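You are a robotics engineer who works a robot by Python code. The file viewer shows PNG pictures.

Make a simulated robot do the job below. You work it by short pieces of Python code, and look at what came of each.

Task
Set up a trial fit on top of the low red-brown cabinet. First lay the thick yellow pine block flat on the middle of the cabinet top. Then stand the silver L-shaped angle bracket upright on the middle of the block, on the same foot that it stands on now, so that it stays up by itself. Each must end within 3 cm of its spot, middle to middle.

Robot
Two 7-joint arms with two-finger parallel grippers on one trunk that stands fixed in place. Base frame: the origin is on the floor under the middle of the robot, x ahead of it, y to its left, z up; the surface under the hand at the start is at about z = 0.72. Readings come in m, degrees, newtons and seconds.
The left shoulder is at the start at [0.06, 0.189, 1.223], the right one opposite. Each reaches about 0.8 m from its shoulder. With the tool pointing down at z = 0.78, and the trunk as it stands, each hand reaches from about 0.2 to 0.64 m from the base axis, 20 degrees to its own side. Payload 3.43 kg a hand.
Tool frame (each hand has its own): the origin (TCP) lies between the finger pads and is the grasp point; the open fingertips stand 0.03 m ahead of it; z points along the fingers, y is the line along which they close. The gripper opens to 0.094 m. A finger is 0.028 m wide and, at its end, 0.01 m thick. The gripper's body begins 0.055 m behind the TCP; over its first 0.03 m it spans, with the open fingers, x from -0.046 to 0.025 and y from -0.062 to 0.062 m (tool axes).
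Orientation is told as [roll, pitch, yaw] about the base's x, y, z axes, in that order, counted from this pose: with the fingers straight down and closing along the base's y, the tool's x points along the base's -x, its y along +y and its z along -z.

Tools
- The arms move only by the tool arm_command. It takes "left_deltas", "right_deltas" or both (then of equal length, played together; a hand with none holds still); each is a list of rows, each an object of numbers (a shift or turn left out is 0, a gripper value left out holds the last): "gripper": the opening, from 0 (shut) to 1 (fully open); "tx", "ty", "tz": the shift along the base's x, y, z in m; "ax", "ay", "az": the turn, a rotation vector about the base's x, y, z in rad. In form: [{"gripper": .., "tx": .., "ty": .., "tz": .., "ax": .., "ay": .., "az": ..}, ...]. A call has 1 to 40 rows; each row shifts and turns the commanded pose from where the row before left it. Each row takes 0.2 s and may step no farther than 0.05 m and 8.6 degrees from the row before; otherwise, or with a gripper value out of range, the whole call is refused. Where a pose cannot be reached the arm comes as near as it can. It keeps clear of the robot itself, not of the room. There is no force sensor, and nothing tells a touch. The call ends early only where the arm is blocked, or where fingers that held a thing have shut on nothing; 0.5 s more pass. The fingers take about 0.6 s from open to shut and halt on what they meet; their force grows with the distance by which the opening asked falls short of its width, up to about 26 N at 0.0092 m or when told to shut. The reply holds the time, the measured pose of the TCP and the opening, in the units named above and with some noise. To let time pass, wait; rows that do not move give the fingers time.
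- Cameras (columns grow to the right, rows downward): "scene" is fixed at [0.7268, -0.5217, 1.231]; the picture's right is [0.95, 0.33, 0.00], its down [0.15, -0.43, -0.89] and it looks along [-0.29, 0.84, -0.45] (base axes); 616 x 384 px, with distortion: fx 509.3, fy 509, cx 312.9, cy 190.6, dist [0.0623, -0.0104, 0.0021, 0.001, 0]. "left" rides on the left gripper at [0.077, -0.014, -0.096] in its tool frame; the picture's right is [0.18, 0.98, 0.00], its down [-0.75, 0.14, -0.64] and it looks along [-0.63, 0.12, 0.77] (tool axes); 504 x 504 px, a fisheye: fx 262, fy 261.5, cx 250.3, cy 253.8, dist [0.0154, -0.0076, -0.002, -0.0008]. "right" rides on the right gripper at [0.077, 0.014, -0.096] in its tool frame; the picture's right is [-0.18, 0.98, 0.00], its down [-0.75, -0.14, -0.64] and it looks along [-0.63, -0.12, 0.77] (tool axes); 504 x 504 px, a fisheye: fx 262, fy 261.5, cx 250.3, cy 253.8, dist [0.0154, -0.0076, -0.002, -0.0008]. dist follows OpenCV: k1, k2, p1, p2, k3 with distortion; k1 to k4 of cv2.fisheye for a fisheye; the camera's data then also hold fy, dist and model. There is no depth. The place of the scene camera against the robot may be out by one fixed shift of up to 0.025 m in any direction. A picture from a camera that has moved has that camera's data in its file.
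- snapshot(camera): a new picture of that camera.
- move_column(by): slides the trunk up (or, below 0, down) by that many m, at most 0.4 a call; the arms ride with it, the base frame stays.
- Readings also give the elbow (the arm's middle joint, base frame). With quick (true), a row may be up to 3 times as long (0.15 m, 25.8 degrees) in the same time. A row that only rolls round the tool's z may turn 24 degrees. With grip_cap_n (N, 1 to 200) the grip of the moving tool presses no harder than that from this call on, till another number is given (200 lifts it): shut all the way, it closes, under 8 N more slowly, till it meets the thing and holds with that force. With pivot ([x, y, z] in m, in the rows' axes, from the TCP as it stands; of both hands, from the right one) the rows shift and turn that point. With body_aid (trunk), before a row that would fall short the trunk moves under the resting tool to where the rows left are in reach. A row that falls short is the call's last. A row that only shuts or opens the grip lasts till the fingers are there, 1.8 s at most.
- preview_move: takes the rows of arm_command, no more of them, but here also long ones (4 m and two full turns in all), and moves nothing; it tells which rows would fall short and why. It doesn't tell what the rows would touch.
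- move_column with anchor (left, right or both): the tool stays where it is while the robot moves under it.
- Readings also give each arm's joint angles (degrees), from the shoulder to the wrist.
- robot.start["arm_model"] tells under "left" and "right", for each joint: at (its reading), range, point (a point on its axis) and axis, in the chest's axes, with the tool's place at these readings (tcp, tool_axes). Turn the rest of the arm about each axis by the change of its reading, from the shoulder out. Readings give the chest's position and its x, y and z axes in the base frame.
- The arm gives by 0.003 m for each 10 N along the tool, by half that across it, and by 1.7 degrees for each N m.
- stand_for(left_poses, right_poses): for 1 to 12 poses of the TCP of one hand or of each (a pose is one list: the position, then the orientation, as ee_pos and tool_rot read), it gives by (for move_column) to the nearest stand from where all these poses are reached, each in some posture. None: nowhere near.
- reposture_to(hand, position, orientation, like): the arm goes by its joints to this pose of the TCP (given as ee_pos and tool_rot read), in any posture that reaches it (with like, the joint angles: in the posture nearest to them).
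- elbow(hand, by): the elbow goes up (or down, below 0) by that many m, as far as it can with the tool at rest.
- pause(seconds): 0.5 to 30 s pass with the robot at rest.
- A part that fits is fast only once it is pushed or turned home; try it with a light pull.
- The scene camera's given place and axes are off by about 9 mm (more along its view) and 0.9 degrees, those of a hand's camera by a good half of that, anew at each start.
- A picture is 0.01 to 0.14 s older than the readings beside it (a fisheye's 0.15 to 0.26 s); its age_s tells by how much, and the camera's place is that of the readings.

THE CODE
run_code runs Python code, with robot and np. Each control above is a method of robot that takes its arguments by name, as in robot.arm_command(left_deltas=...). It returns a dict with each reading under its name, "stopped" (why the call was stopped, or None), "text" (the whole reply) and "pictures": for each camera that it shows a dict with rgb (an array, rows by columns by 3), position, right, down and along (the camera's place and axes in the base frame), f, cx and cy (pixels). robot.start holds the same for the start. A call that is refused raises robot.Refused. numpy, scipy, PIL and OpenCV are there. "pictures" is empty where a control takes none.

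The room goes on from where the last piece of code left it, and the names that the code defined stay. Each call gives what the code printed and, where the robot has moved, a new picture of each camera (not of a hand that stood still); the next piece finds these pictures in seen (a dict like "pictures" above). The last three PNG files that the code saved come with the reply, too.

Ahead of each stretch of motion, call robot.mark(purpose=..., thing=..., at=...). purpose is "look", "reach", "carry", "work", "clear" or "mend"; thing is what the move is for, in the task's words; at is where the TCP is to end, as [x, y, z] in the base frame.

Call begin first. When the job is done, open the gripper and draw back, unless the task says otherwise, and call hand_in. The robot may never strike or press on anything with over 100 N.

Request:
begin()

```text
The code runs in /workdir/runs/start0.
time: 0.0
left_ee_pos: [0.3487, 0.3397, 1.0215]
left_tool_rot: [0.0, 0.1, 0.0]
left_gripper_width: 0.0938
left_joint angles: [27.9, 18.0, 26.3, 112.4, 0.0, 23.3, -27.9]
left_elbow: [0.223, 0.2745, 1.4636]
right_ee_pos: [0.4128, -0.021, 1.0483]
right_tool_rot: [-0.2, 0.0, 0.0]
right_gripper_width: 0.094
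right_joint angles: [-25.3, 22.1, 25.1, 96.2, 0.0, 36.5, 25.4]
right_elbow: [0.2368, -0.1031, 1.4517]
trunk travel left (down, up): [-0.795, 0.195]
chest position: [0.0025, 0.0012, 1.2223]
chest axes: [[1.0, 0.0, -0.0014], [0.0, 1.0, -0.0009], [0.0014, 0.0009, 1.0]]
at 0 s; pictures: scene, right, left
```

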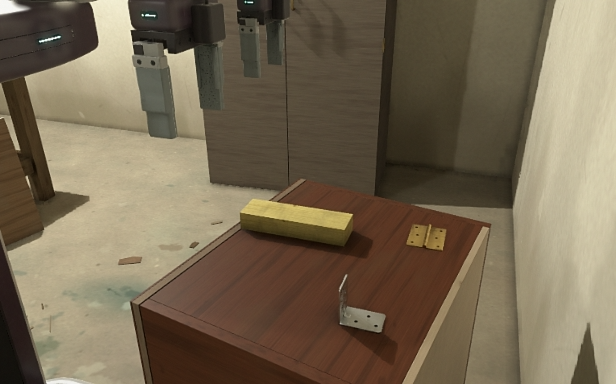

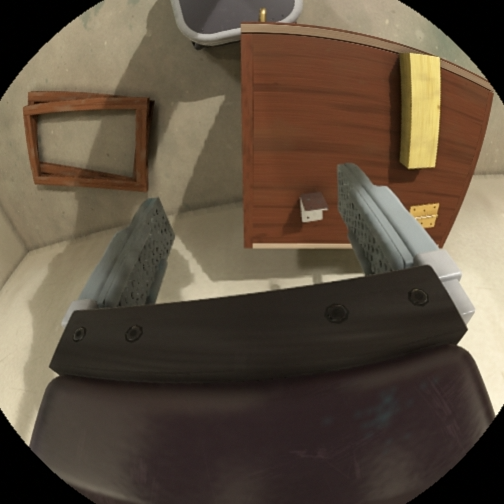

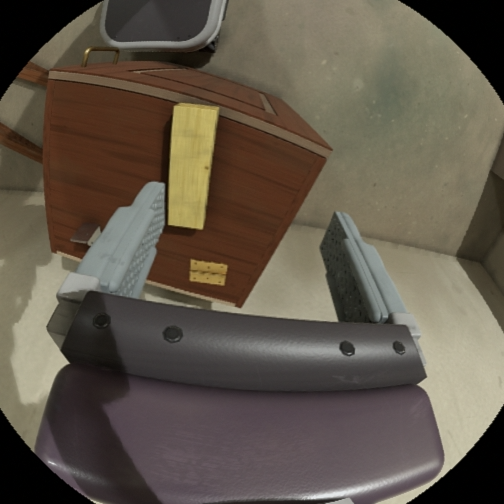

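```python
from PIL import Image
import cv2
S=robot.start
print(S.keys())
for k,p in S['pictures'].items():
    print(k,{a:(b if a!='rgb' else b.shape) for a,b in p.items()})
    Image.fromarray(p['rgb']).resize((p['rgb'].shape[1]*3,p['rgb'].shape[0]*3),Image.LANCZOS).save(f's_{k}.png')
print(S['arm_model'])
```

```text
dict_keys(['stopped', 'text', 'time', 'left_ee_pos', 'left_tool_rot', 'left_gripper_width', 'left_joint angles', 'left_elbow', 'right_ee_pos', 'right_tool_rot', 'right_gripper_width', 'right_joint angles', 'right_elbow', 'trunk travel left (down, up)', 'chest position', 'chest axes', 'pictures', 'arm_model'])
scene {'position': array([ 0.7268, -0.5217,  1.231 ]), 'right': array([0.9452, 0.3264, 0.    ]), 'down': array([ 0.1481, -0.4289, -0.8911]), 'along': array([-0.2908,  0.8423, -0.4538]), 'f': 509.3, 'cx': 312.9, 'cy': 190.6, 'fy': 509.0, 'dist': array([ 0.0623, -0.0104,  0.0021,  0.001 ,  0.    ]), 'model': 'radial', 'age_s': 0.094, 'rgb': (384, 616, 3)}
right {'position': array([ 0.338 , -0.0073,  1.1453]), 'right': array([1.832e-01, 9.831e-01, 5.000e-04]), 'down': array([ 0.7536, -0.1408,  0.6422]), 'along': array([ 0.6314, -0.1174, -0.7665]), 'f': 262.0, 'cx': 250.3, 'cy': 253.8, 'fy': 261.5, 'dist': array([ 0.0154, -0.0076, -0.002 , -0.0008]), 'model': 'fisheye', 'age_s': 0.239, 'rgb': (504, 504, 3)}
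left {'position': array([0.2705, 0.3259, 1.1192]), 'right': array([-1.840e-01,  9.829e-01, -3.000e-04]), 'down': array([0.7539, 0.1413, 0.6416]), 'along': array([ 0.6307,  0.1177, -0.767 ]), 'f': 262.0, 'cx': 250.3, 'cy': 253.8, 'fy': 261.5, 'dist': array([ 0.0154, -0.0076, -0.002 , -0.0008]), 'model': 'fisheye', 'age_s': 0.208, 'rgb': (504, 504, 3)}
{'left': {'at': [27.86, 17.97, 26.28, 112.42, 0.01, 23.31, -27.88], 'range': [[-129.0, 129.0], [-18.0, 155.0], [-26.0, 95.0], [2.0, 147.0], [-164.0, 164.0], [-115.0, 55.0], [-172.0, 172.0]], 'point': [[0.0584, 0.1878, -0.0993], [0.0583, 0.1877, 0.0007], [0.1013, 0.2104, 0.1518], [0.2211, 0.2737, 0.2415], [0.2797, 0.3047, 0.1759], [0.3443, 0.3389, 0.0071], [0.3444, 0.339, -0.0629]], 'axis': [[-0.0014, -0.0009, 1.0], [-0.4674, 0.8841, 0.0002], [-0.4674, 0.8841, 0.0002], [-0.4674, 0.8841, 0.0002], [-0.3514, -0.186, 0.9176], [-0.4676, 0.884, 0.0001], [-0.0019, -0.0011, 1.0]], 'slides': [False, False, False, False, False, False, False], 'tcp': [0.3447, 0.3391, -0.1979], 'tool_axes': [[-1.0, 0.0, -0.0019], [0.0, 1.0, 0.0011], [0.0019, 0.0011, -1.0]]}, 'right': {'at': [-25.32, 22.12, 25.14, 96.18, -0.03, 36.55, 25.35], 'range': [[-129.0, 129.0], [-18.0, 155.0], [-26.0, 95.0], [2.0, 147.0], [-164.0, 164.0], [-115.0, 55.0], [-172.0, 172.0]], 'point': [[0.0584, -0.1899, -0.0997], [0.0583, -0.19, 0.0003], [0.1121, -0.1646, 0.1475], [0.2386, -0.1047, 0.23], [0.3105, -0.0707, 0.1813], [0.4097, -0.0237, 0.0337], [0.4099, -0.0237, -0.0363]], 'axis': [[0.0014, 0.0009, -1.0], [-0.4277, 0.9039, 0.0002], [-0.4277, 0.9039, 0.0002], [-0.4277, 0.9039, 0.0002], [0.5396, 0.2555, -0.8022], [-0.4281, 0.9037, -0.0001], [0.0018, 0.0007, -1.0]], 'slides': [False, False, False, False, False, False, False], 'tcp': [0.4101, -0.0236, -0.1713], 'tool_axes':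 [[-1.0, 0.0001, -0.0018], [0.0001, 1.0, 0.0007], [0.0018, 0.0007, -1.0]]}}
at 0 s; pictures: s_scene.png, s_right.png, s_left.png
```

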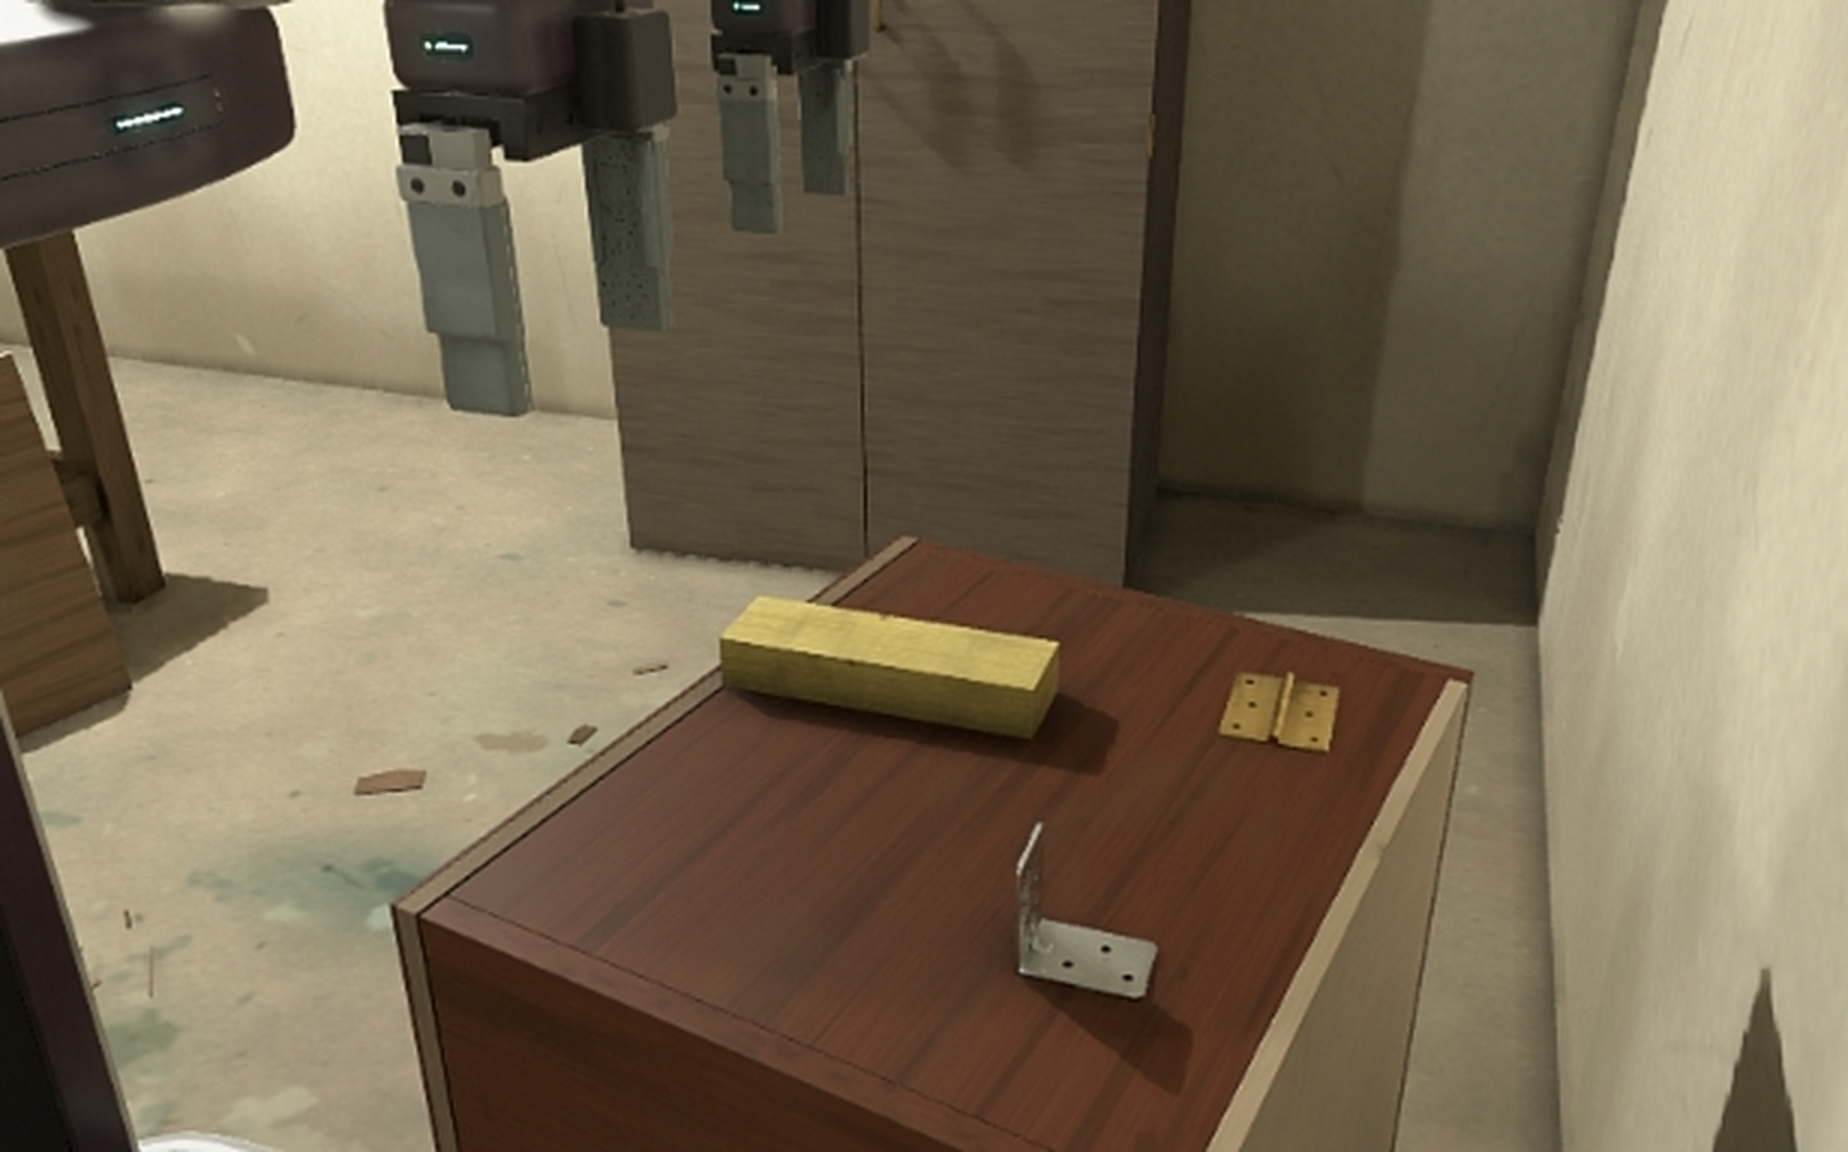

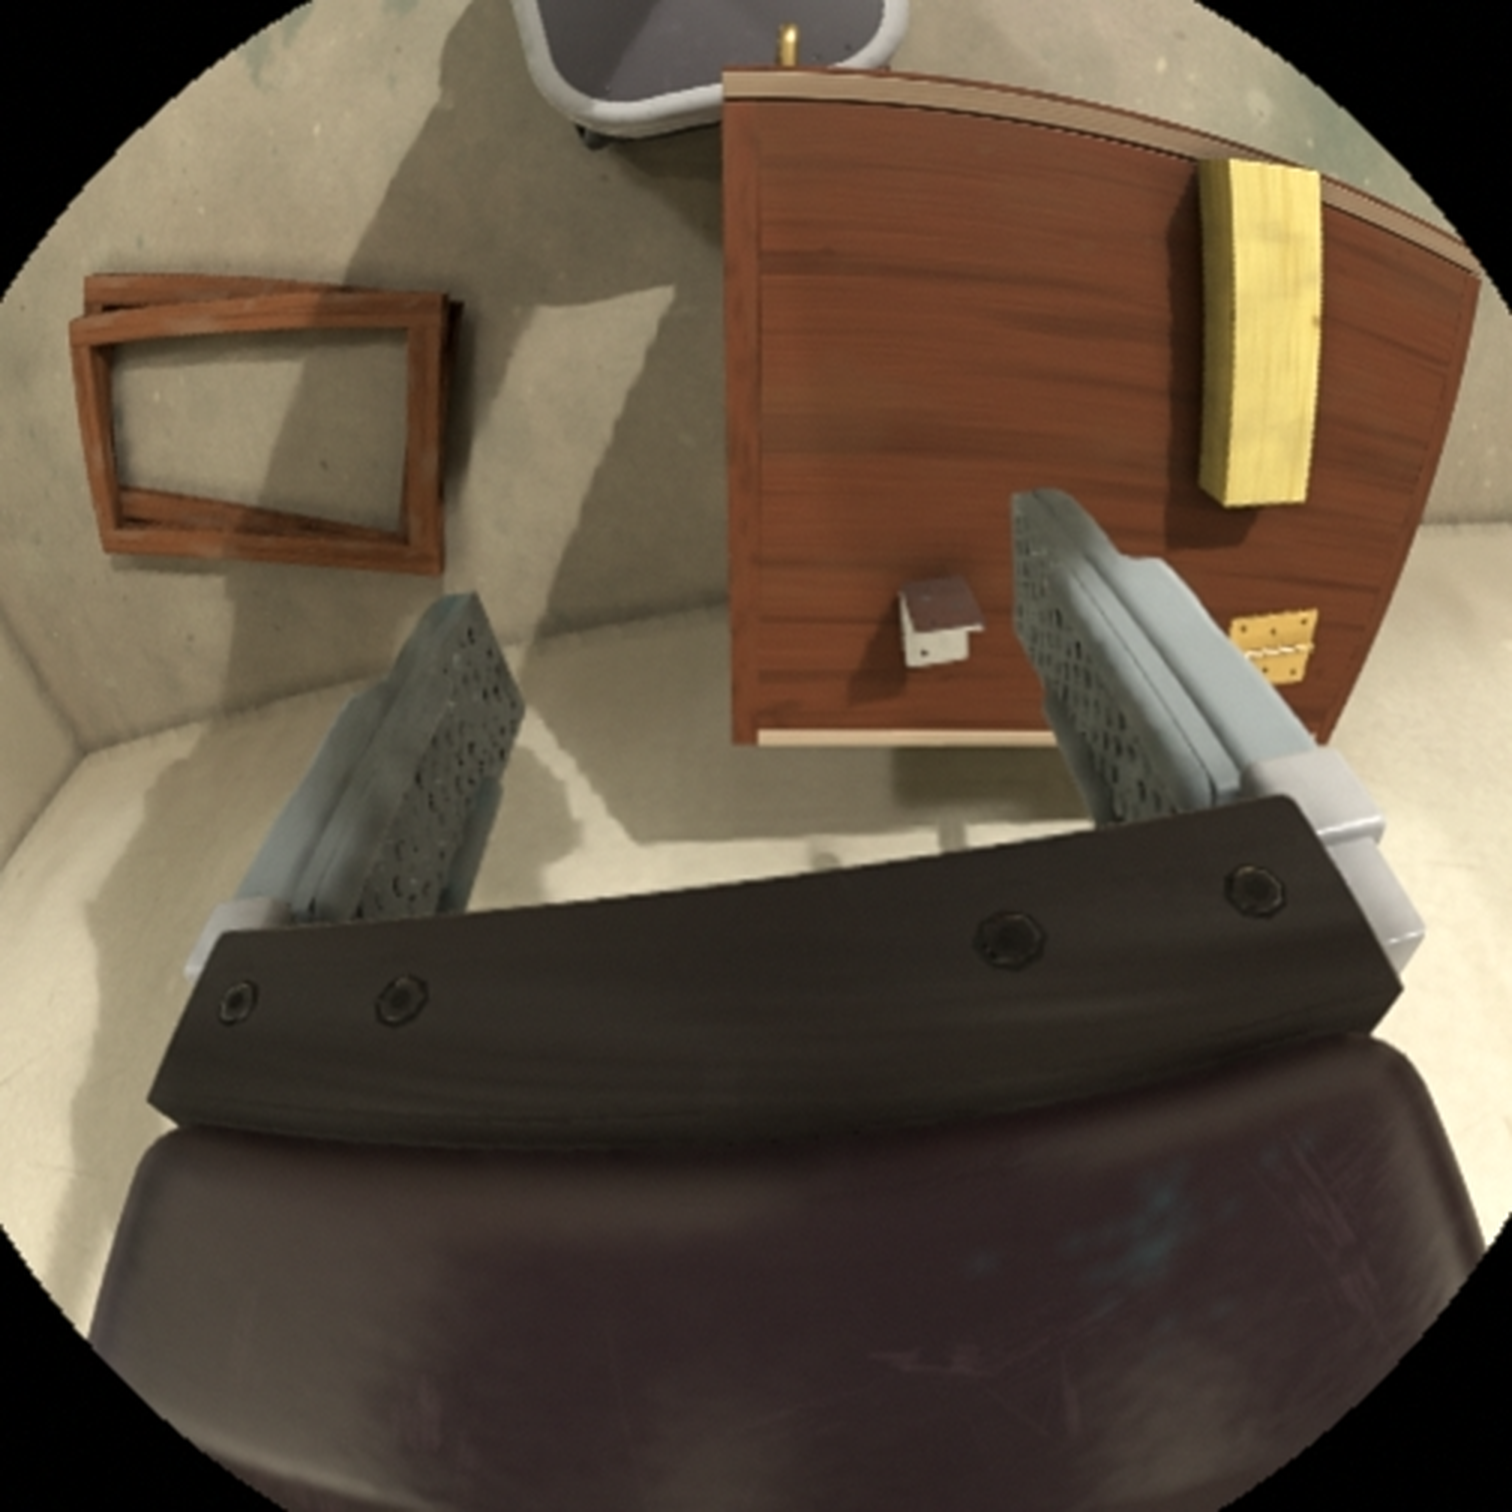

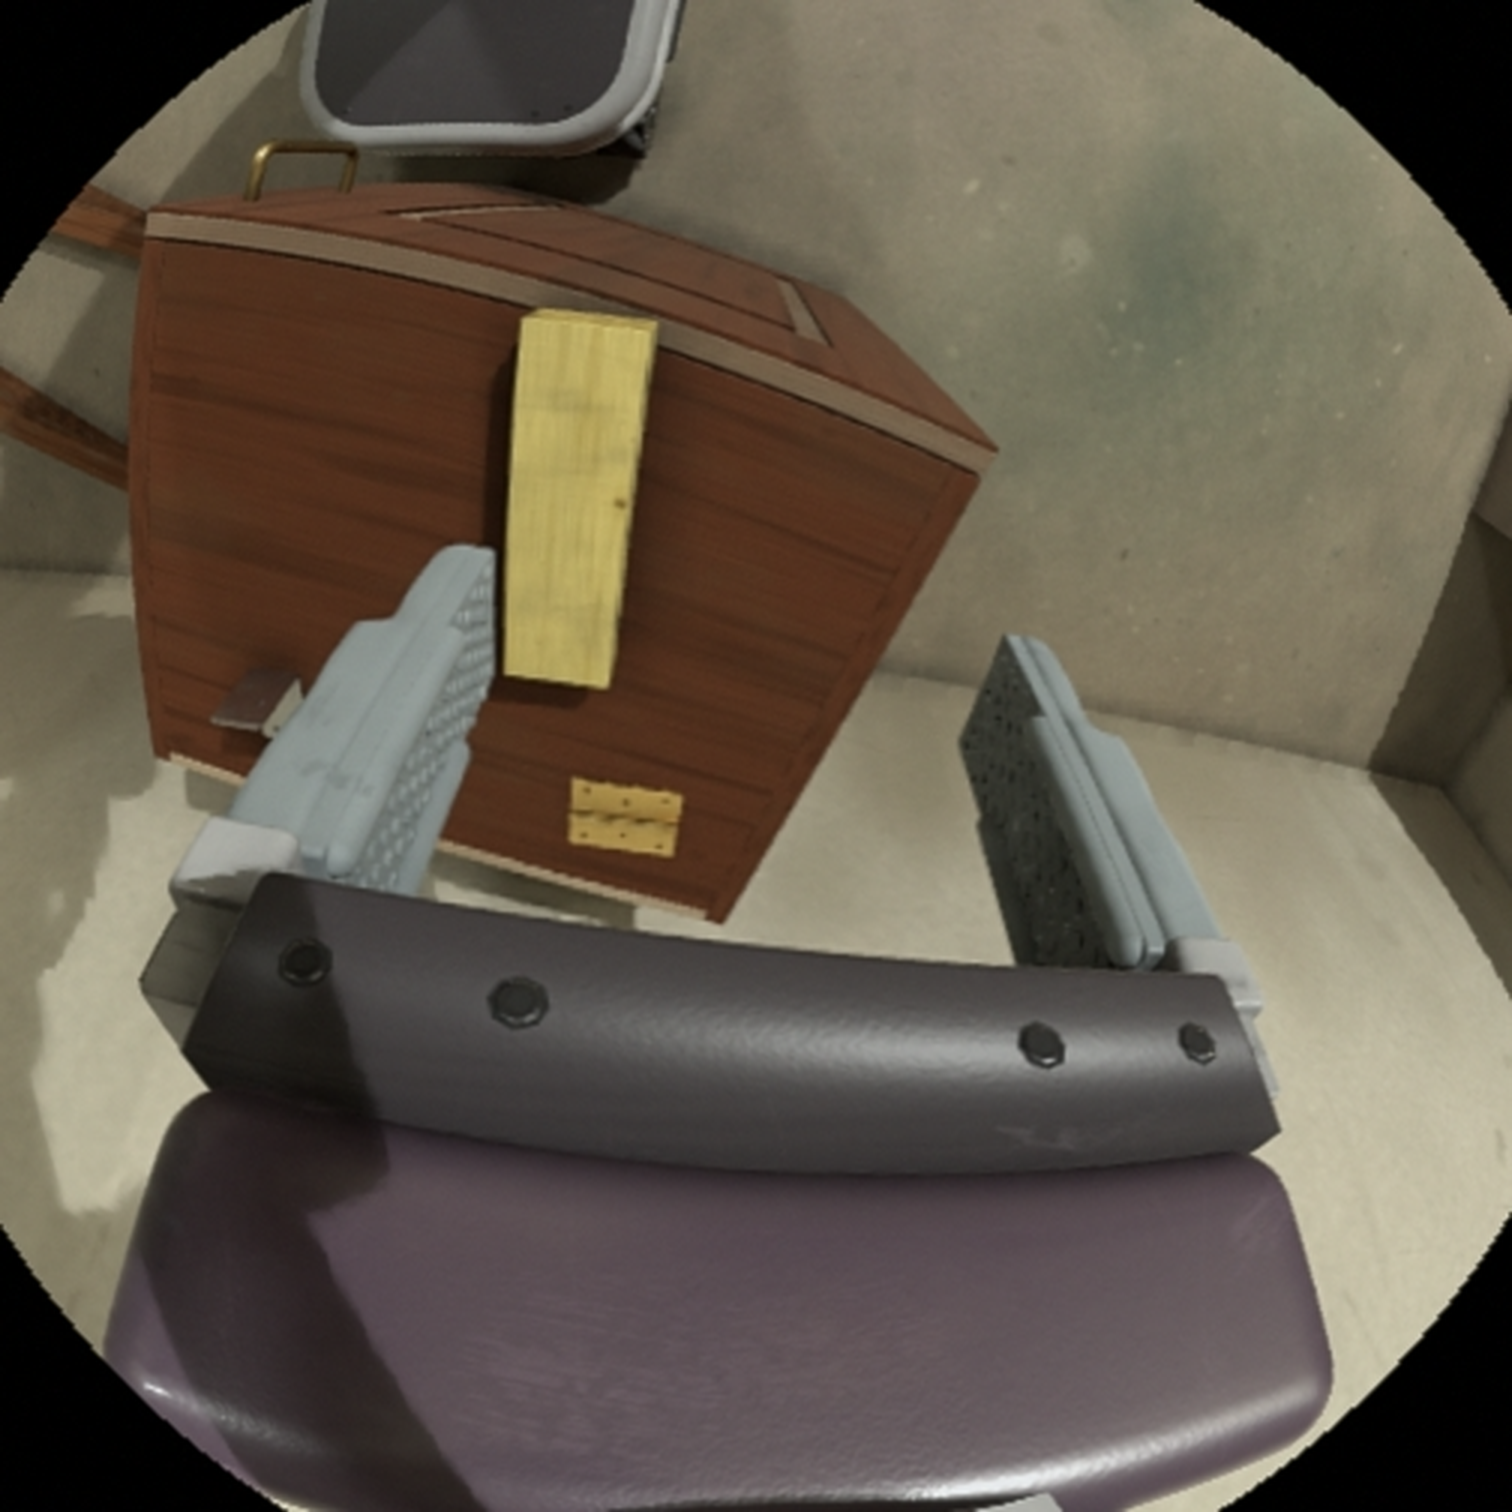

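```python
from scipy.spatial.transform import Rotation as Rot
from scipy.optimize import least_squares
P0=S['pictures']
def K(p): return np.array([[p['f'],0,p['cx']],[0,p['fy'],p['cy']],[0,0,1.]])
def Rc(p):
    R=np.stack([p['right'],p['down'],p['along']],1); u,s,v=np.linalg.svd(R); return u@v
def ray(p,uv):
    a=np.array(uv,float).reshape(1,1,2)
    n=(cv2.fisheye.undistortPoints(a,K(p),np.array(p['dist'])) if p['model']=='fisheye' else cv2.undistortPoints(a,K(p),np.array(p['dist']))).ravel()
    d=Rc(p)@np.array([n[0],n[1],1]); return np.array(p['position']),d/np.linalg.norm(d)
def proj(p,X):
    X=np.atleast_2d(X); c=(X-p['position'])@Rc(p)
    if p['model']=='fisheye':
        r=np.hypot(c[:,0],c[:,1]); th=np.arctan2(r,c[:,2]); k=p['dist']
        td=th*(1+k[0]*th**2+k[1]*th**4+k[2]*th**6+k[3]*th**8)
        return np.stack([p['cx']+p['f']*td*c[:,0]/r,p['cy']+p['fy']*td*c[:,1]/r],1)
    return cv2.projectPoints(c,np.zeros(3),np.zeros(3),K(p),np.array(p['dist']))[0].reshape(-1,2)
def onz(p,uv,z):
    o,d=ray(p,uv); return o+d*(z-o[2])/d[2]
def tri(rs):
    A=sum(np.eye(3)-np.outer(d,d) for o,d in rs); b=sum((np.eye(3)-np.outer(d,d))@o for o,d in rs)
    X=np.linalg.solve(A,b); return X,[round(float(np.linalg.norm(np.cross(X-o,d))),4) for o,d in rs]
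def u3(uv,s=3,o=(0,0)): return (np.array(uv,float)+.5)/s-.5+np.array(o)
obs={
'A':dict(scene=(392,906),right=(723,71),left=(147,211)),
'A2':dict(scene=(422,915),right=(724,100),left=(144,238)),
'B':dict(scene=(903,536),left=(998,451)),
'B2':dict(scene=(919,541),right=(1479,279),left=(980,477)),
'C':dict(scene=(1473,672),right=(1328,744),left=(722,924)),
'D':dict(right=(732,744),left=(156,757)),
'b1':dict(scene=(721,637),right=(1231,160),left=(522,318)),
'b2':dict(scene=(757,597),right=(1319,171),left=(657,324)),
'b3':dict(scene=(1059,643),right=(1305,501),left=(608,688)),
'b4':dict(scene=(1036,688),right=(1226,505),left=(504,675)),
'b1l':dict(scene=(724,684),right=(1201,160)),
'b4l':dict(scene=(1032,738),right=(1201,484)),
'h1':dict(scene=(1219,735),right=(1231,619),left=(572,779)),
'h2':dict(scene=(1237,673),right=(1318,609),left=(683,793)),
'h3':dict(scene=(1340,686),right=(1303,680),left=(674,857)),
'h4':dict(scene=(1329,751),left=(569,843)),
}
np.set_printoptions(precision=4,suppress=True)
for n,o in obs.items():
    print(n,*tri([ray(P0[c],u3(uv)) for c,uv in o.items()]))
def crop(p,x0,y0,x1,y1,s,name):
    Image.fromarray(p['rgb'][y0:y1,x0:x1]).resize(((x1-x0)*s,(y1-y0)*s),Image.BICUBIC).save(name)
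crop(P0['scene'],320,265,400,345,12,'c1.png')
crop(P0['right'],285,180,345,240,16,'c2.png')
crop(P0['left'],60,210,120,270,16,'c3.png')
```

```text
A [ 0.262  -0.0131  0.7198] [0.0088, 0.0068, 0.0082]
A2 [ 0.2788 -0.0147  0.7197] [0.007, 0.0064, 0.0077]
B [0.358  0.4712 0.7254] [0.004, 0.004]
B2 [0.3708 0.4665 0.727 ] [0.0037, 0.0053, 0.0068]
C [0.7657 0.4008 0.7221] [0.0065, 0.0108, 0.0069]
D [ 0.6684 -0.0809  0.728 ] [0.0042, 0.0042]
b1 [0.3241 0.2322 0.7591] [0.0046, 0.005, 0.007]
b2 [0.3212 0.2925 0.7568] [0.005, 0.0036, 0.0064]
b3 [0.5229 0.2938 0.758 ] [0.003, 0.0062, 0.005]
b4 [0.5236 0.2346 0.7587] [0.0034, 0.007, 0.0052]
b1l [0.318  0.2396 0.7168] [0.0024, 0.0024]
b4l [0.5219 0.2441 0.7141] [0.0005, 0.0005]
h1 [0.6273 0.273  0.7235] [0.004, 0.0078, 0.0053]
h2 [0.6257 0.3492 0.7243] [0.0042, 0.008, 0.0052]
h3 [0.6893 0.3511 0.7252] [0.0047, 0.0085, 0.0055]
h4 [0.6951 0.2696 0.7264] [0.0011, 0.0011]
at 0 s; pictures: c1.png, c2.png, c3.png
```

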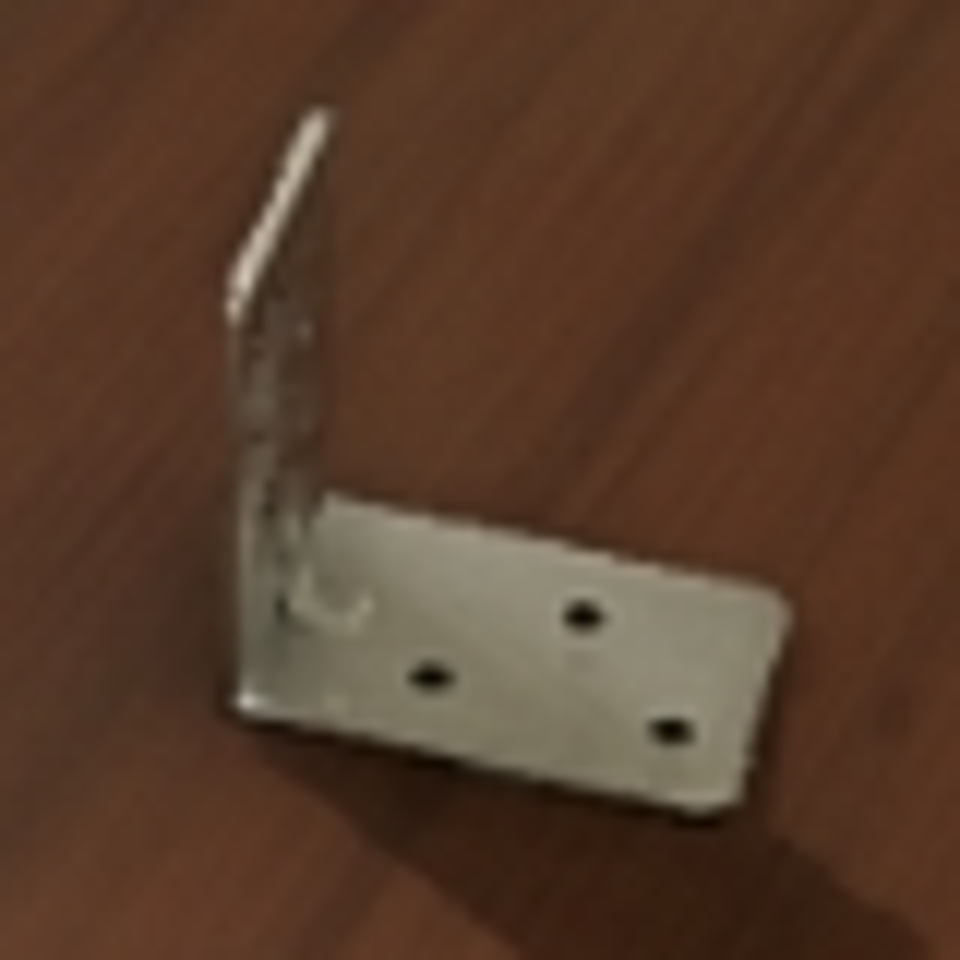

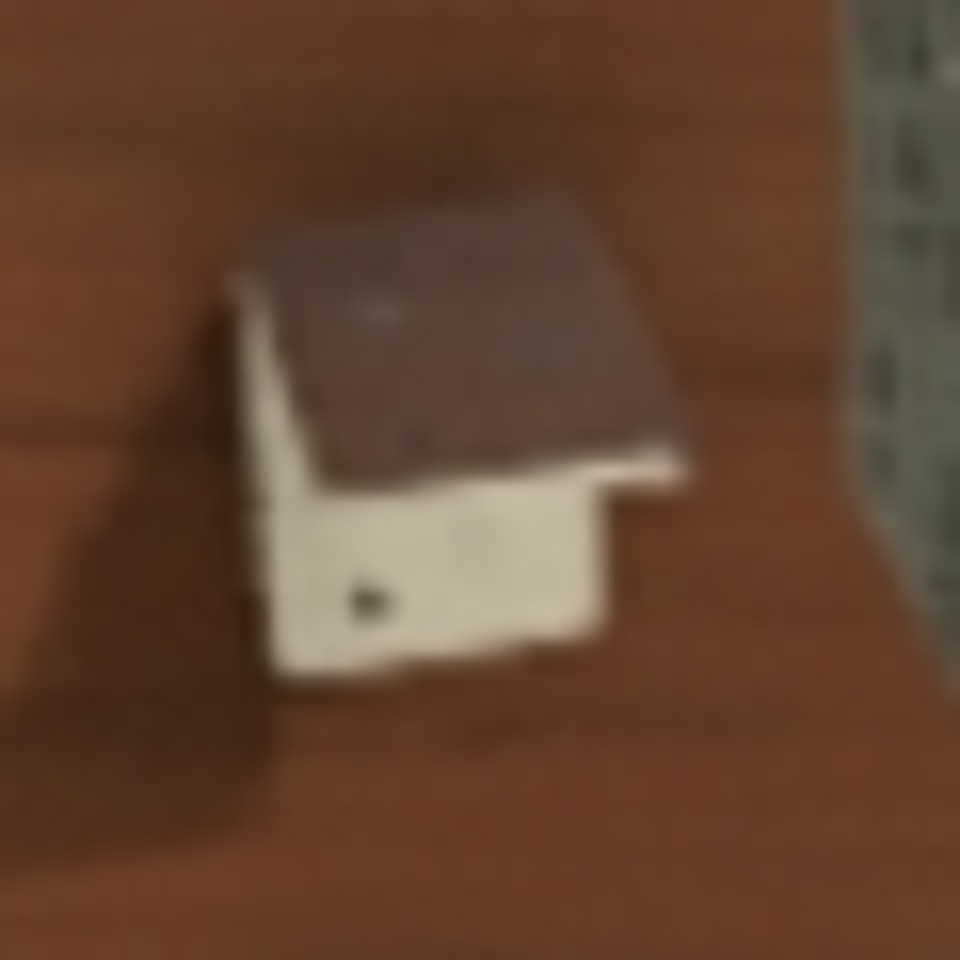

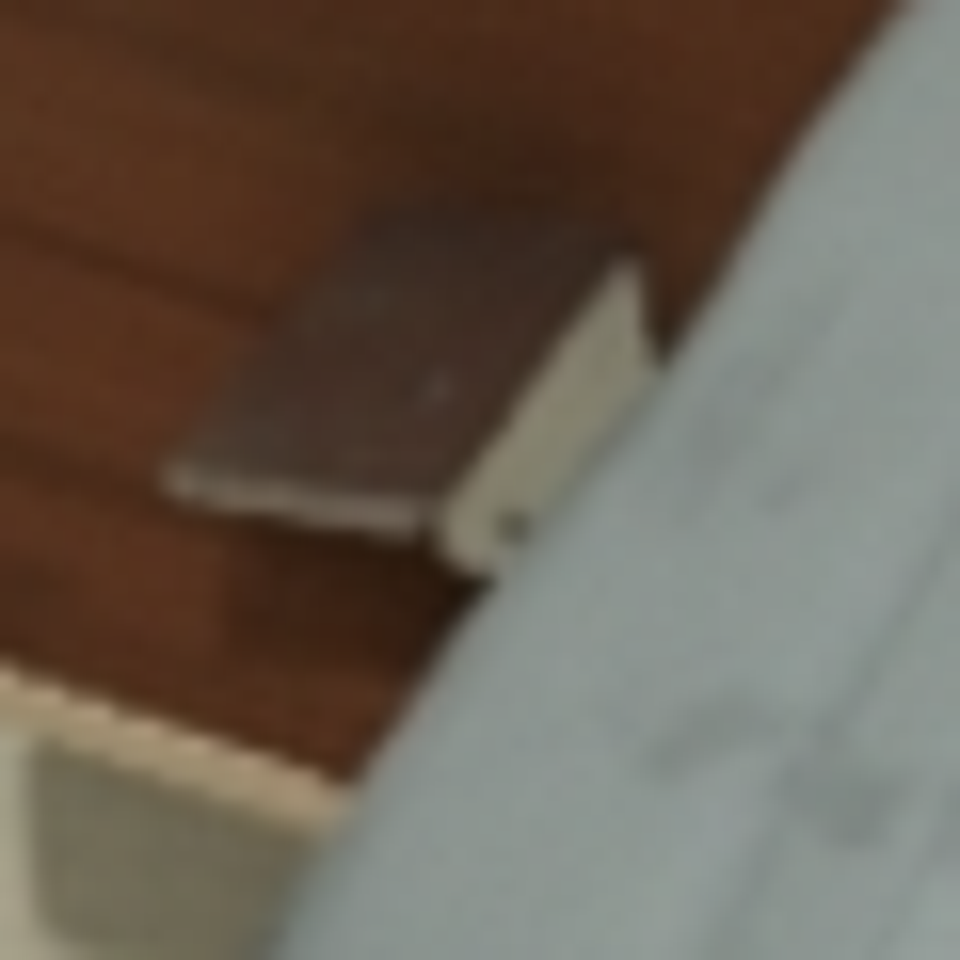

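```python
R0=np.diag([-1.,1,-1])
def toolR(rpy): return Rot.from_euler('xyz',rpy,degrees=True).as_matrix()@R0
def corr(p,c):
    q=dict(p); R=Rc(p); q['position']=np.array(p['position'])+R@c[:3]; R2=R@Rot.from_rotvec(c[3:]).as_matrix()
    q['right'],q['down'],q['along']=R2.T; return q
def rz(a): return Rot.from_euler('z',a).as_matrix()
O=[]  # (pic, cam, name, uv, sigma)
for n,o in obs.items():
    for c,uv in o.items(): O.append((P0[c],c,n,u3(uv),0.7))
for n,uv in dict(kt1=(230,300),kt2=(322,103),kb1=(236,716),kf1=(735,815),kf2=(797,596),hole=(672,730)).items(): O.append((P0['scene'],'scene',n,u3(uv,12,(320,265)),0.7))
for n,uv in dict(kt1=(325,505),kt2=(697,465),kb1=(232,245),kb2=(565,185),kf1=(275,683),kf2=(610,635),hole=(370,602)).items(): O.append((P0['right'],'right',n,u3(uv,16,(285,180)),0.7))
for n,uv in dict(kt1=(160,480),kt2=(435,520),kb1=(375,205),kb2=(635,235),hole=(512,525)).items(): O.append((P0['left'],'left',n,u3(uv,16,(60,210)),0.9))
F=[]
def addF(S,hand,cam,sx,sy,outer,uv,sig): F.append((S['pictures'][cam],cam,np.array(S[hand+'_ee_pos']),toolR(S[hand+'_tool_rot']),S[hand+'_gripper_width'],sx,sy,outer,uv,sig))
for a in [('right','right',1,-1,0,(473,592)),('right','right',-1,-1,0,(524,710)),('right','right',1,1,0,(1012,494)),('right','right',-1,1,0,(1013,628)),
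          ('left','left',1,-1,0,(494,549)),('left','left',1,1,0,(1005,635)),('left','left',-1,1,0,(960,742)),
          ('right','scene',1,-1,1,(447,409)),('right','scene',-1,-1,0,(530,412)),('left','scene',1,-1,1,(732,231)),('left','scene',-1,-1,0,(783,232)),
          ('right','scene',1,1,0,(603,325)),('right','scene',-1,1,0,(668,331)),('left','scene',1,1,0,(804,192)),('left','scene',-1,1,0,(846,195))]:
    addF(S,*a[:5],u3(a[5]),1.5 if a[1]!='scene' else 0.8)
par0=dict(scene=np.zeros(6),left=np.zeros(6),right=np.zeros(6),
 cab=np.array([.515,.195,.722,-.18,.41,.49,.018]),blk=np.array([.422,.263,0,.2,.06,.04]),hin=np.array([.66,.31,0,.064,.076]),
 brk=np.array([.57,.03,0.1,.06,.045,.06,.05,-.01]),fin=np.array([.013,.03]))
def pack(d): return np.concatenate(list(d.values()))
def unpack(x,d):
    o={};i=0
    for k,v in d.items(): o[k]=x[i:i+len(v)];i+=len(v)
    return o
def pts(P):
    X={}
    x,y,z,a,L,W,dt=P['cab']; f=lambda u,v,w=0:np.array([x,y,z])+rz(a)@[u,v,w]
    X.update(A=f(-L/2,-W/2),B=f(-L/2,W/2),A2=f(-L/2+dt,-W/2),B2=f(-L/2+dt,W/2),C=f(L/2,W/2),D=f(L/2,-W/2))
    x,y,a,L,W,H=P['blk']
    for i,(s,t) in enumerate([(-1,-1),(-1,1),(1,1),(1,-1)]): X[f'b{i+1}']=f(s*L/2,t*W/2,H);X[f'b{i+1}l']=f(s*L/2,t*W/2,0)
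    if 'blk2' in P:
        x,y,a=P['blk2']
        for i,(s,t) in enumerate([(-1,-1),(-1,1),(1,1),(1,-1)]): X[f'n{i+1}']=f(s*L/2,t*W/2,H);X[f'n{i+1}l']=f(s*L/2,t*W/2,0)
    x,y,a,L,W=P['hin']
    for i,(s,t) in enumerate([(-1,-1),(-1,1),(1,1),(1,-1)]): X[f'h{i+1}']=f(s*L/2,t*W/2,.002)
    x,y,a,L,W,H,hx,hy=P['brk']
    X.update(kb1=f(0,-W/2),kb2=f(0,W/2),kt1=f(.0015,-W/2,H),kt2=f(.0015,W/2,H),kf1=f(L,-W/2,.003),kf2=f(L,W/2,.003),hole=f(hx,hy,.003))
    return X
extra=lambda P:[]
def res(x):
    P=unpack(x,par0);X=pts(P);r=[]
    for p,c,n,uv,s in O: r+=list((proj(corr(p,P[c]),X[n])[0]-uv)/s)
    for p,c,t,R,w,sx,sy,ou,uv,s in F: r+=list((proj(corr(p,P[c]),t+R@[sx*P['fin'][0],sy*(w/2+ou*.007),P['fin'][1]])[0]-uv)/s)
    r+=list(P['scene']/np.array([.012,.012,.015,.012,.012,.012]))
    for h in('left','right'): r+=list(P[h]/np.array([.003,.003,.004,.007,.007,.007]))
    r+=[(P['fin'][0]-.014)/.002,(P['fin'][1]-.03)/.001]
    r+=extra(P)
    return np.array(r)
def solve():
    global PP,sol
    sol=least_squares(res,pack(par0),loss='soft_l1',f_scale=1.5,x_scale=0.01);PP=unpack(sol.x,par0)
    sd=unpack(np.sqrt(np.diag(np.linalg.pinv(sol.jac.T@sol.jac))),par0)
    for k in PP: print(k,PP[k],'+-',sd[k])
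    r=res(sol.x);print('rms',np.sqrt(np.mean(r**2)))
    for i,o in enumerate(O+F):
        if np.abs(r[2*i:2*i+2]).max()>2: print(i,o[1],o[2],r[2*i:2*i+2])
solve()
```

```text
scene [-0.0024  0.0129  0.0404  0.0116  0.0109  0.008 ] +- [0.0024 0.0016 0.0038 0.0021 0.0026 0.0022]
left [ 0.0004 -0.0002  0.0049  0.0007  0.0002  0.0018] +- [0.0008 0.0009 0.0013 0.0025 0.0037 0.0027]
right [ 0.0008  0.0041  0.0104 -0.0033 -0.0016  0.0082] +- [0.0007 0.0009 0.0013 0.0033 0.003  0.0024]
cab [ 0.5197  0.1953  0.723  -0.1894  0.4102  0.4873  0.0166] +- [0.0013 0.0011 0.002  0.0029 0.0021 0.0021 0.0009]
blk [ 0.431   0.2642 -0.0005  0.197   0.0584  0.033 ] +- [0.0009 0.001  0.0054 0.0011 0.0009 0.0008]
hin [0.6611 0.309  0.012  0.0621 0.0763] +- [0.0017 0.0015 0.0105 0.001  0.0012]
brk [ 0.5732  0.0584  0.0052  0.0597  0.039   0.0589  0.0502 -0.0081] +- [0.0014 0.001  0.0127 0.0009 0.0008 0.0009 0.001  0.0011]
fin [0.0136 0.0297] +- [0.0003 0.001 ]
rms 0.74932776811149
21 left b2 [-2.471   2.7572]
45 scene kb1 [-2.2716  0.5482]
73 scene [ 0.4128 -0.021   1.0483] [-3.1537  0.6029]
at 0 s; pictures: none, as the robot has not moved
```

```python
def overlay(p,c,box,s,name,X=None,edges=None):
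    x0,y0,x1,y1=box
    im=np.array(Image.fromarray(p['rgb'][y0:y1,x0:x1]).resize(((x1-x0)*s,(y1-y0)*s),Image.BICUBIC))
    X=X or pts(PP); q=corr(p,PP[c])
    for n,v in X.items():
        uv=(proj(q,v)[0]-[x0,y0]+.5)*s-.5
        if np.abs(uv).max()<5000:
            cv2.circle(im,tuple(int(round(a)) for a in uv),3,(0,255,255),-1); cv2.putText(im,n,(int(uv[0])+5,int(uv[1])-5),0,.45,(0,255,255),1)
    Image.fromarray(im).save(name)
overlay(P0['scene'],'scene',(225,170,385,260),9,'c1.png')
overlay(P0['right'],'right',(380,35,470,185),8,'c2.png')
overlay(P0['left'],'left',(150,90,240,240),8,'c3.png')
print(robot.stand_for(left_poses=[[.431,.264,.758,0,0,0],[.52,.195,.758,0,0,0]],right_poses=[[.58,.058,.765,0,0,0],[.5,.195,.8,0,0,0]]))
print(robot.stand_for(right_poses=[[.575,.058,.775,0,0,90],[.5,.195,.81,0,0,90]]))
print(robot.stand_for(left_poses=[[.575,.058,.775,0,0,-90],[.5,.195,.81,0,0,-90],[.58,.058,.765,0,0,0]]))
```

```text
{'stopped': None, 'text': 'by: None', 'by': None, 'pictures': {}}
{'stopped': None, 'text': 'by: None', 'by': None, 'pictures': {}}
{'stopped': None, 'text': 'by: -0.2', 'by': -0.2, 'pictures': {}}
at 0 s; pictures: scene, c1.png, c2.png, c3.png
```

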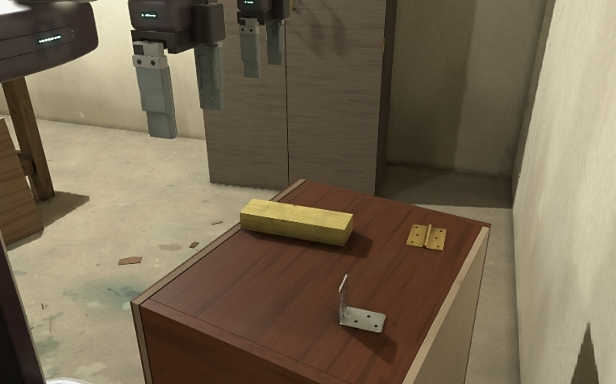

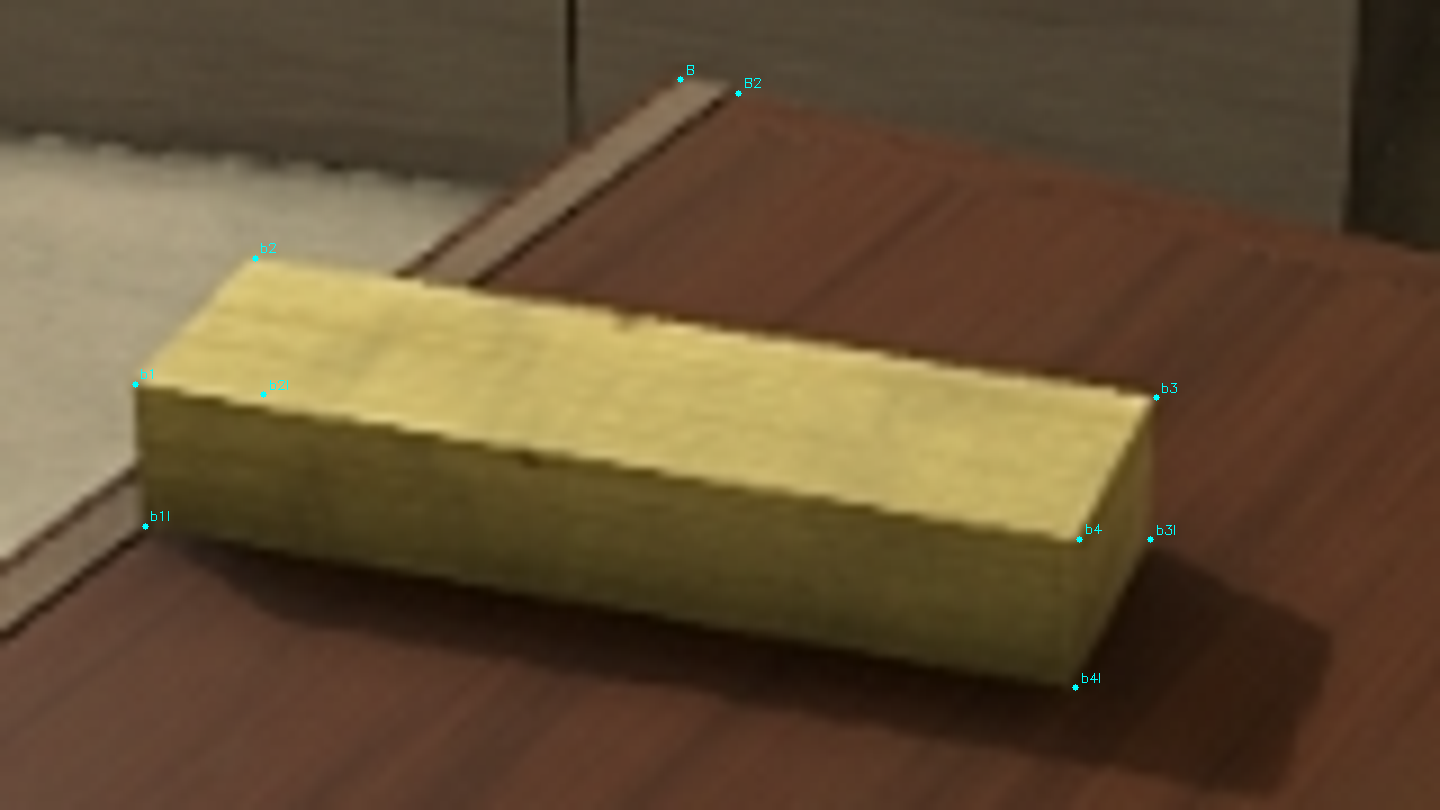

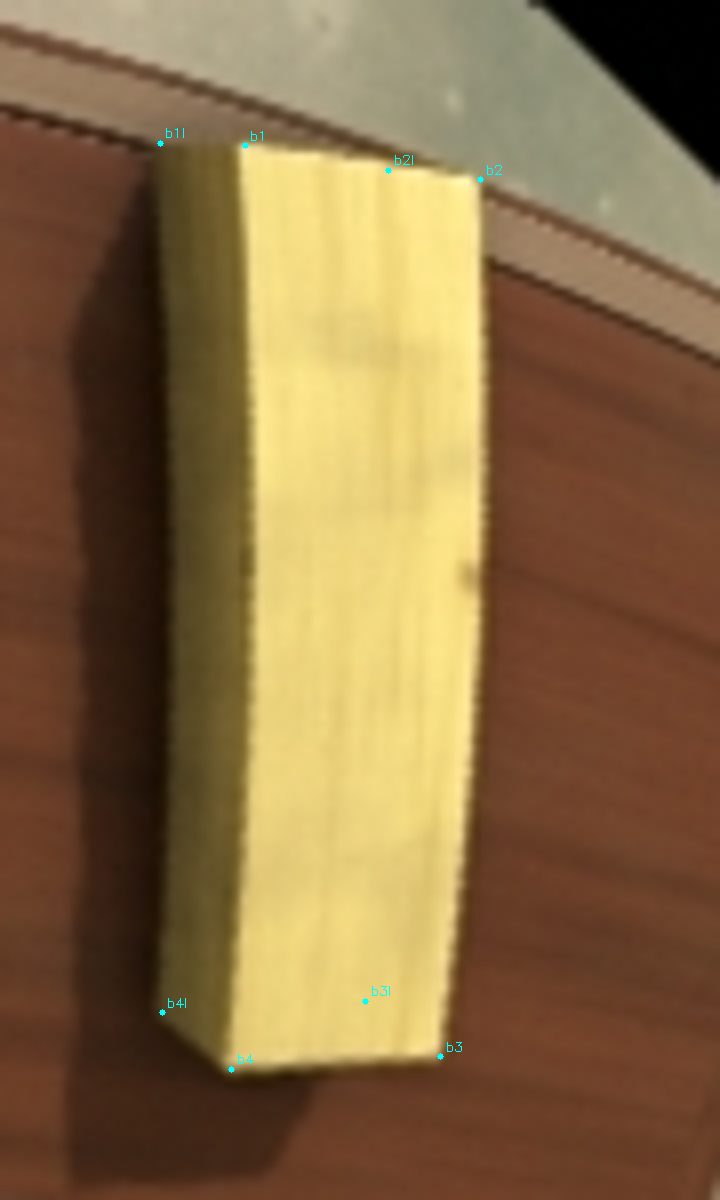

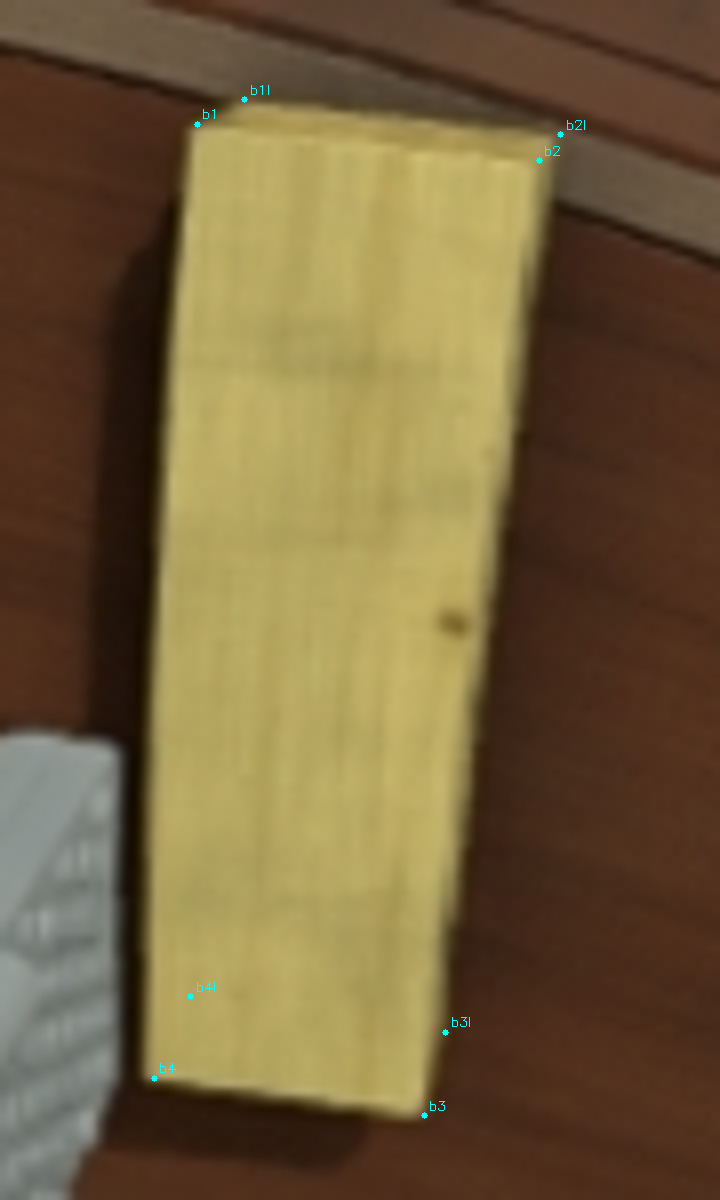

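```python
O[21]=(P0['left'],'left','b2',u3((537,160),8,(150,90)),0.7)
O.append((P0['left'],'left','b2l',u3((558,137),8,(150,90)),0.7))
O.append((P0['left'],'left','b1l',u3((240,100),8,(150,90)),0.7))
solve()
def row(d,a=(0,0,0),g=None):
    r=dict(tx=float(d[0]),ty=float(d[1]),tz=float(d[2]),ax=float(a[0]),ay=float(a[1]),az=float(a[2]))
    if g is not None: r['gripper']=float(g)
    return r
W=[(S['left_ee_pos'],0),([.431,.264,.85],0),([.431,.264,.76],0),([.431,.264,.80],0),([.52,.195,.80],0),([.52,.195,.76],0),([.52,.195,.84],0),([.575,.058,.85],-90),([.575,.058,.775],-90),([.575,.058,.85],-90),([.5,.195,.85],-90),([.5,.195,.81],-90)]
rows=[row(np.array(b[0])-a[0],(0,0,np.radians(b[1]-a[1]))) for a,b in zip(W,W[1:])]
print(robot.preview_move(left_deltas=rows)['text'])
print(robot.preview_move(left_deltas=rows,right_deltas=[row((-.03,-.13,0))]+[row((0,0,0))]*(len(rows)-1))['text'])
print(robot.stand_for(left_poses=[[.431,.264,.76,0,0,0],[.52,.195,.76,0,0,0]])['text'])
print(robot.stand_for(left_poses=[[.575,.058,.775,0,0,-90]])['text'])
```

```text
scene [-0.0026  0.0128  0.0407  0.0117  0.0112  0.0079] +- [0.0024 0.0016 0.0038 0.002  0.0026 0.0022]
left [ 0.0004 -0.0002  0.0048  0.0004 -0.0003  0.0016] +- [0.0008 0.0009 0.0013 0.0024 0.0036 0.0027]
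right [ 0.0009  0.004   0.0105 -0.0038 -0.0018  0.0083] +- [0.0007 0.0009 0.0013 0.0033 0.0029 0.0024]
cab [ 0.5197  0.1951  0.7233 -0.1895  0.4101  0.487   0.0166] +- [0.0013 0.0011 0.002  0.0029 0.0021 0.0021 0.0009]
blk [0.4313 0.2637 0.0004 0.1966 0.0581 0.0332] +- [0.0009 0.0009 0.0048 0.001  0.0007 0.0008]
hin [0.6611 0.3087 0.0119 0.0621 0.0763] +- [0.0017 0.0015 0.0105 0.001  0.0012]
brk [ 0.5732  0.0583  0.0051  0.0596  0.039   0.0589  0.0502 -0.0081] +- [0.0014 0.001  0.0127 0.0009 0.0008 0.0009 0.001  0.0011]
fin [0.0136 0.0297] +- [0.0003 0.001 ]
rms 0.6790126610318253
45 scene kb1 [-2.2751  0.5574]
75 scene [ 0.4128 -0.021   1.0483] [-3.1345  0.6075]
every row is in reach
every row is in reach
by: -0.2
by: -0.2
at 0 s; pictures: scene
```

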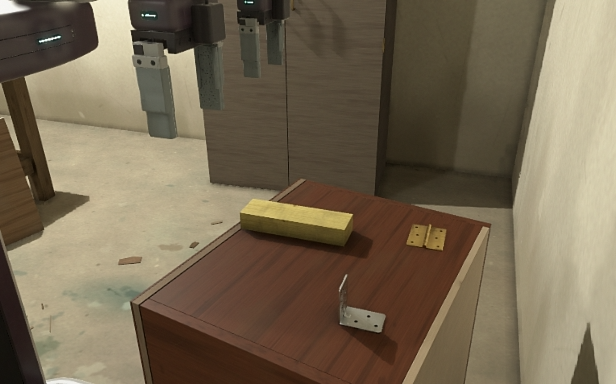

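```python
from scipy.special import comb
def bez(ctrl,n):
    ctrl=np.array(ctrl,float);m=len(ctrl)-1;t=np.linspace(0,1,600)
    C=sum(comb(m,i)*(t**i*(1-t)**(m-i))[:,None]*ctrl[i] for i in range(m+1))
    s=np.r_[0,np.cumsum(np.linalg.norm(np.diff(C,axis=0),axis=1))];s/=s[-1]
    u=np.linspace(0,1,n+1);u=0.75*(1-np.cos(np.pi*u))/2+0.25*u
    return np.stack([np.interp(u,s,C[:,k]) for k in range(3)],1)
def torows(Pn,yaw=None,g=None):
    out=[]
    for i in range(len(Pn)-1):
        out.append(row(Pn[i+1]-Pn[i],(0,0,0 if yaw is None else np.radians(yaw[i+1]-yaw[i])),None if g is None else g[i+1]))
    return out
G=np.array([.4313,.2637,.762])
robot.mark(purpose='reach',thing='thick yellow pine block',at=G.tolist())
r=robot.move_column(by=-0.10);print(r['text'])
p=np.array(r['left_ee_pos'])
Pn=bez([p,[G[0],G[1],.89],[G[0],G[1],.86],G],9);print(Pn)
r1=robot.arm_command(left_deltas=torows(Pn));print(r1['text'])
```

```text
time: 1.8
left_ee_pos: [0.3468, 0.3416, 0.9223]
left_tool_rot: [-0.1, 0.1, 0.0]
left_gripper_width: 0.0938
left_joint angles: [27.8, 18.0, 26.5, 112.2, 0.1, 23.3, -27.9]
left_elbow: [0.2245, 0.2731, 1.3607]
right_ee_pos: [0.4122, -0.0223, 0.9497]
right_tool_rot: [-0.2, 0.0, 0.0]
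right_gripper_width: 0.094
right_joint angles: [-25.4, 22.1, 25.4, 95.9, -0.1, 36.6, 25.4]
right_elbow: [0.2424, -0.1032, 1.3532]
trunk travel left (down, up): [-0.695, 0.295]
chest position: [0.0013, 0.0012, 1.1233]
chest axes: [[1.0, 0.0, -0.0012], [0.0, 1.0, -0.0009], [0.0012, 0.0009, 1.0]]
[[0.3468 0.3416 0.9223]
 [0.3548 0.3342 0.9191]
 [0.3694 0.3208 0.9128]
 [0.3889 0.3028 0.9021]
 [0.4098 0.2835 0.8842]
 [0.4248 0.2697 0.8556]
 [0.4301 0.2648 0.8228]
 [0.4312 0.2638 0.7942]
 [0.4313 0.2637 0.7733]
 [0.4313 0.2637 0.762 ]]
time: 4.7
left_ee_pos: [0.4315, 0.262, 0.7628]
left_tool_rot: [-0.1, 0.1, 0.0]
left_gripper_width: 0.0938
left_joint angles: [11.2, 48.8, 29.9, 88.0, 0.2, 13.3, -11.3]
left_elbow: [0.3367, 0.2454, 1.2245]
right_ee_pos: [0.4125, -0.0224, 0.9492]
right_tool_rot: [-0.2, 0.0, 0.0]
right_gripper_width: 0.094
right_joint angles: [-25.4, 22.1, 25.4, 96.0, -0.1, 36.5, 25.5]
right_elbow: [0.2406, -0.105, 1.3522]
left joints allow a turn about the tool's z of: [160.0, -180.0]
trunk travel left (down, up): [-0.695, 0.295]
chest position: [0.0026, 0.0016, 1.1234]
chest axes: [[1.0, 0.0, -0.0019], [0.0, 1.0, -0.0007], [0.0019, 0.0007, 1.0]]
at 5 s; pictures: scene, right, left
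```

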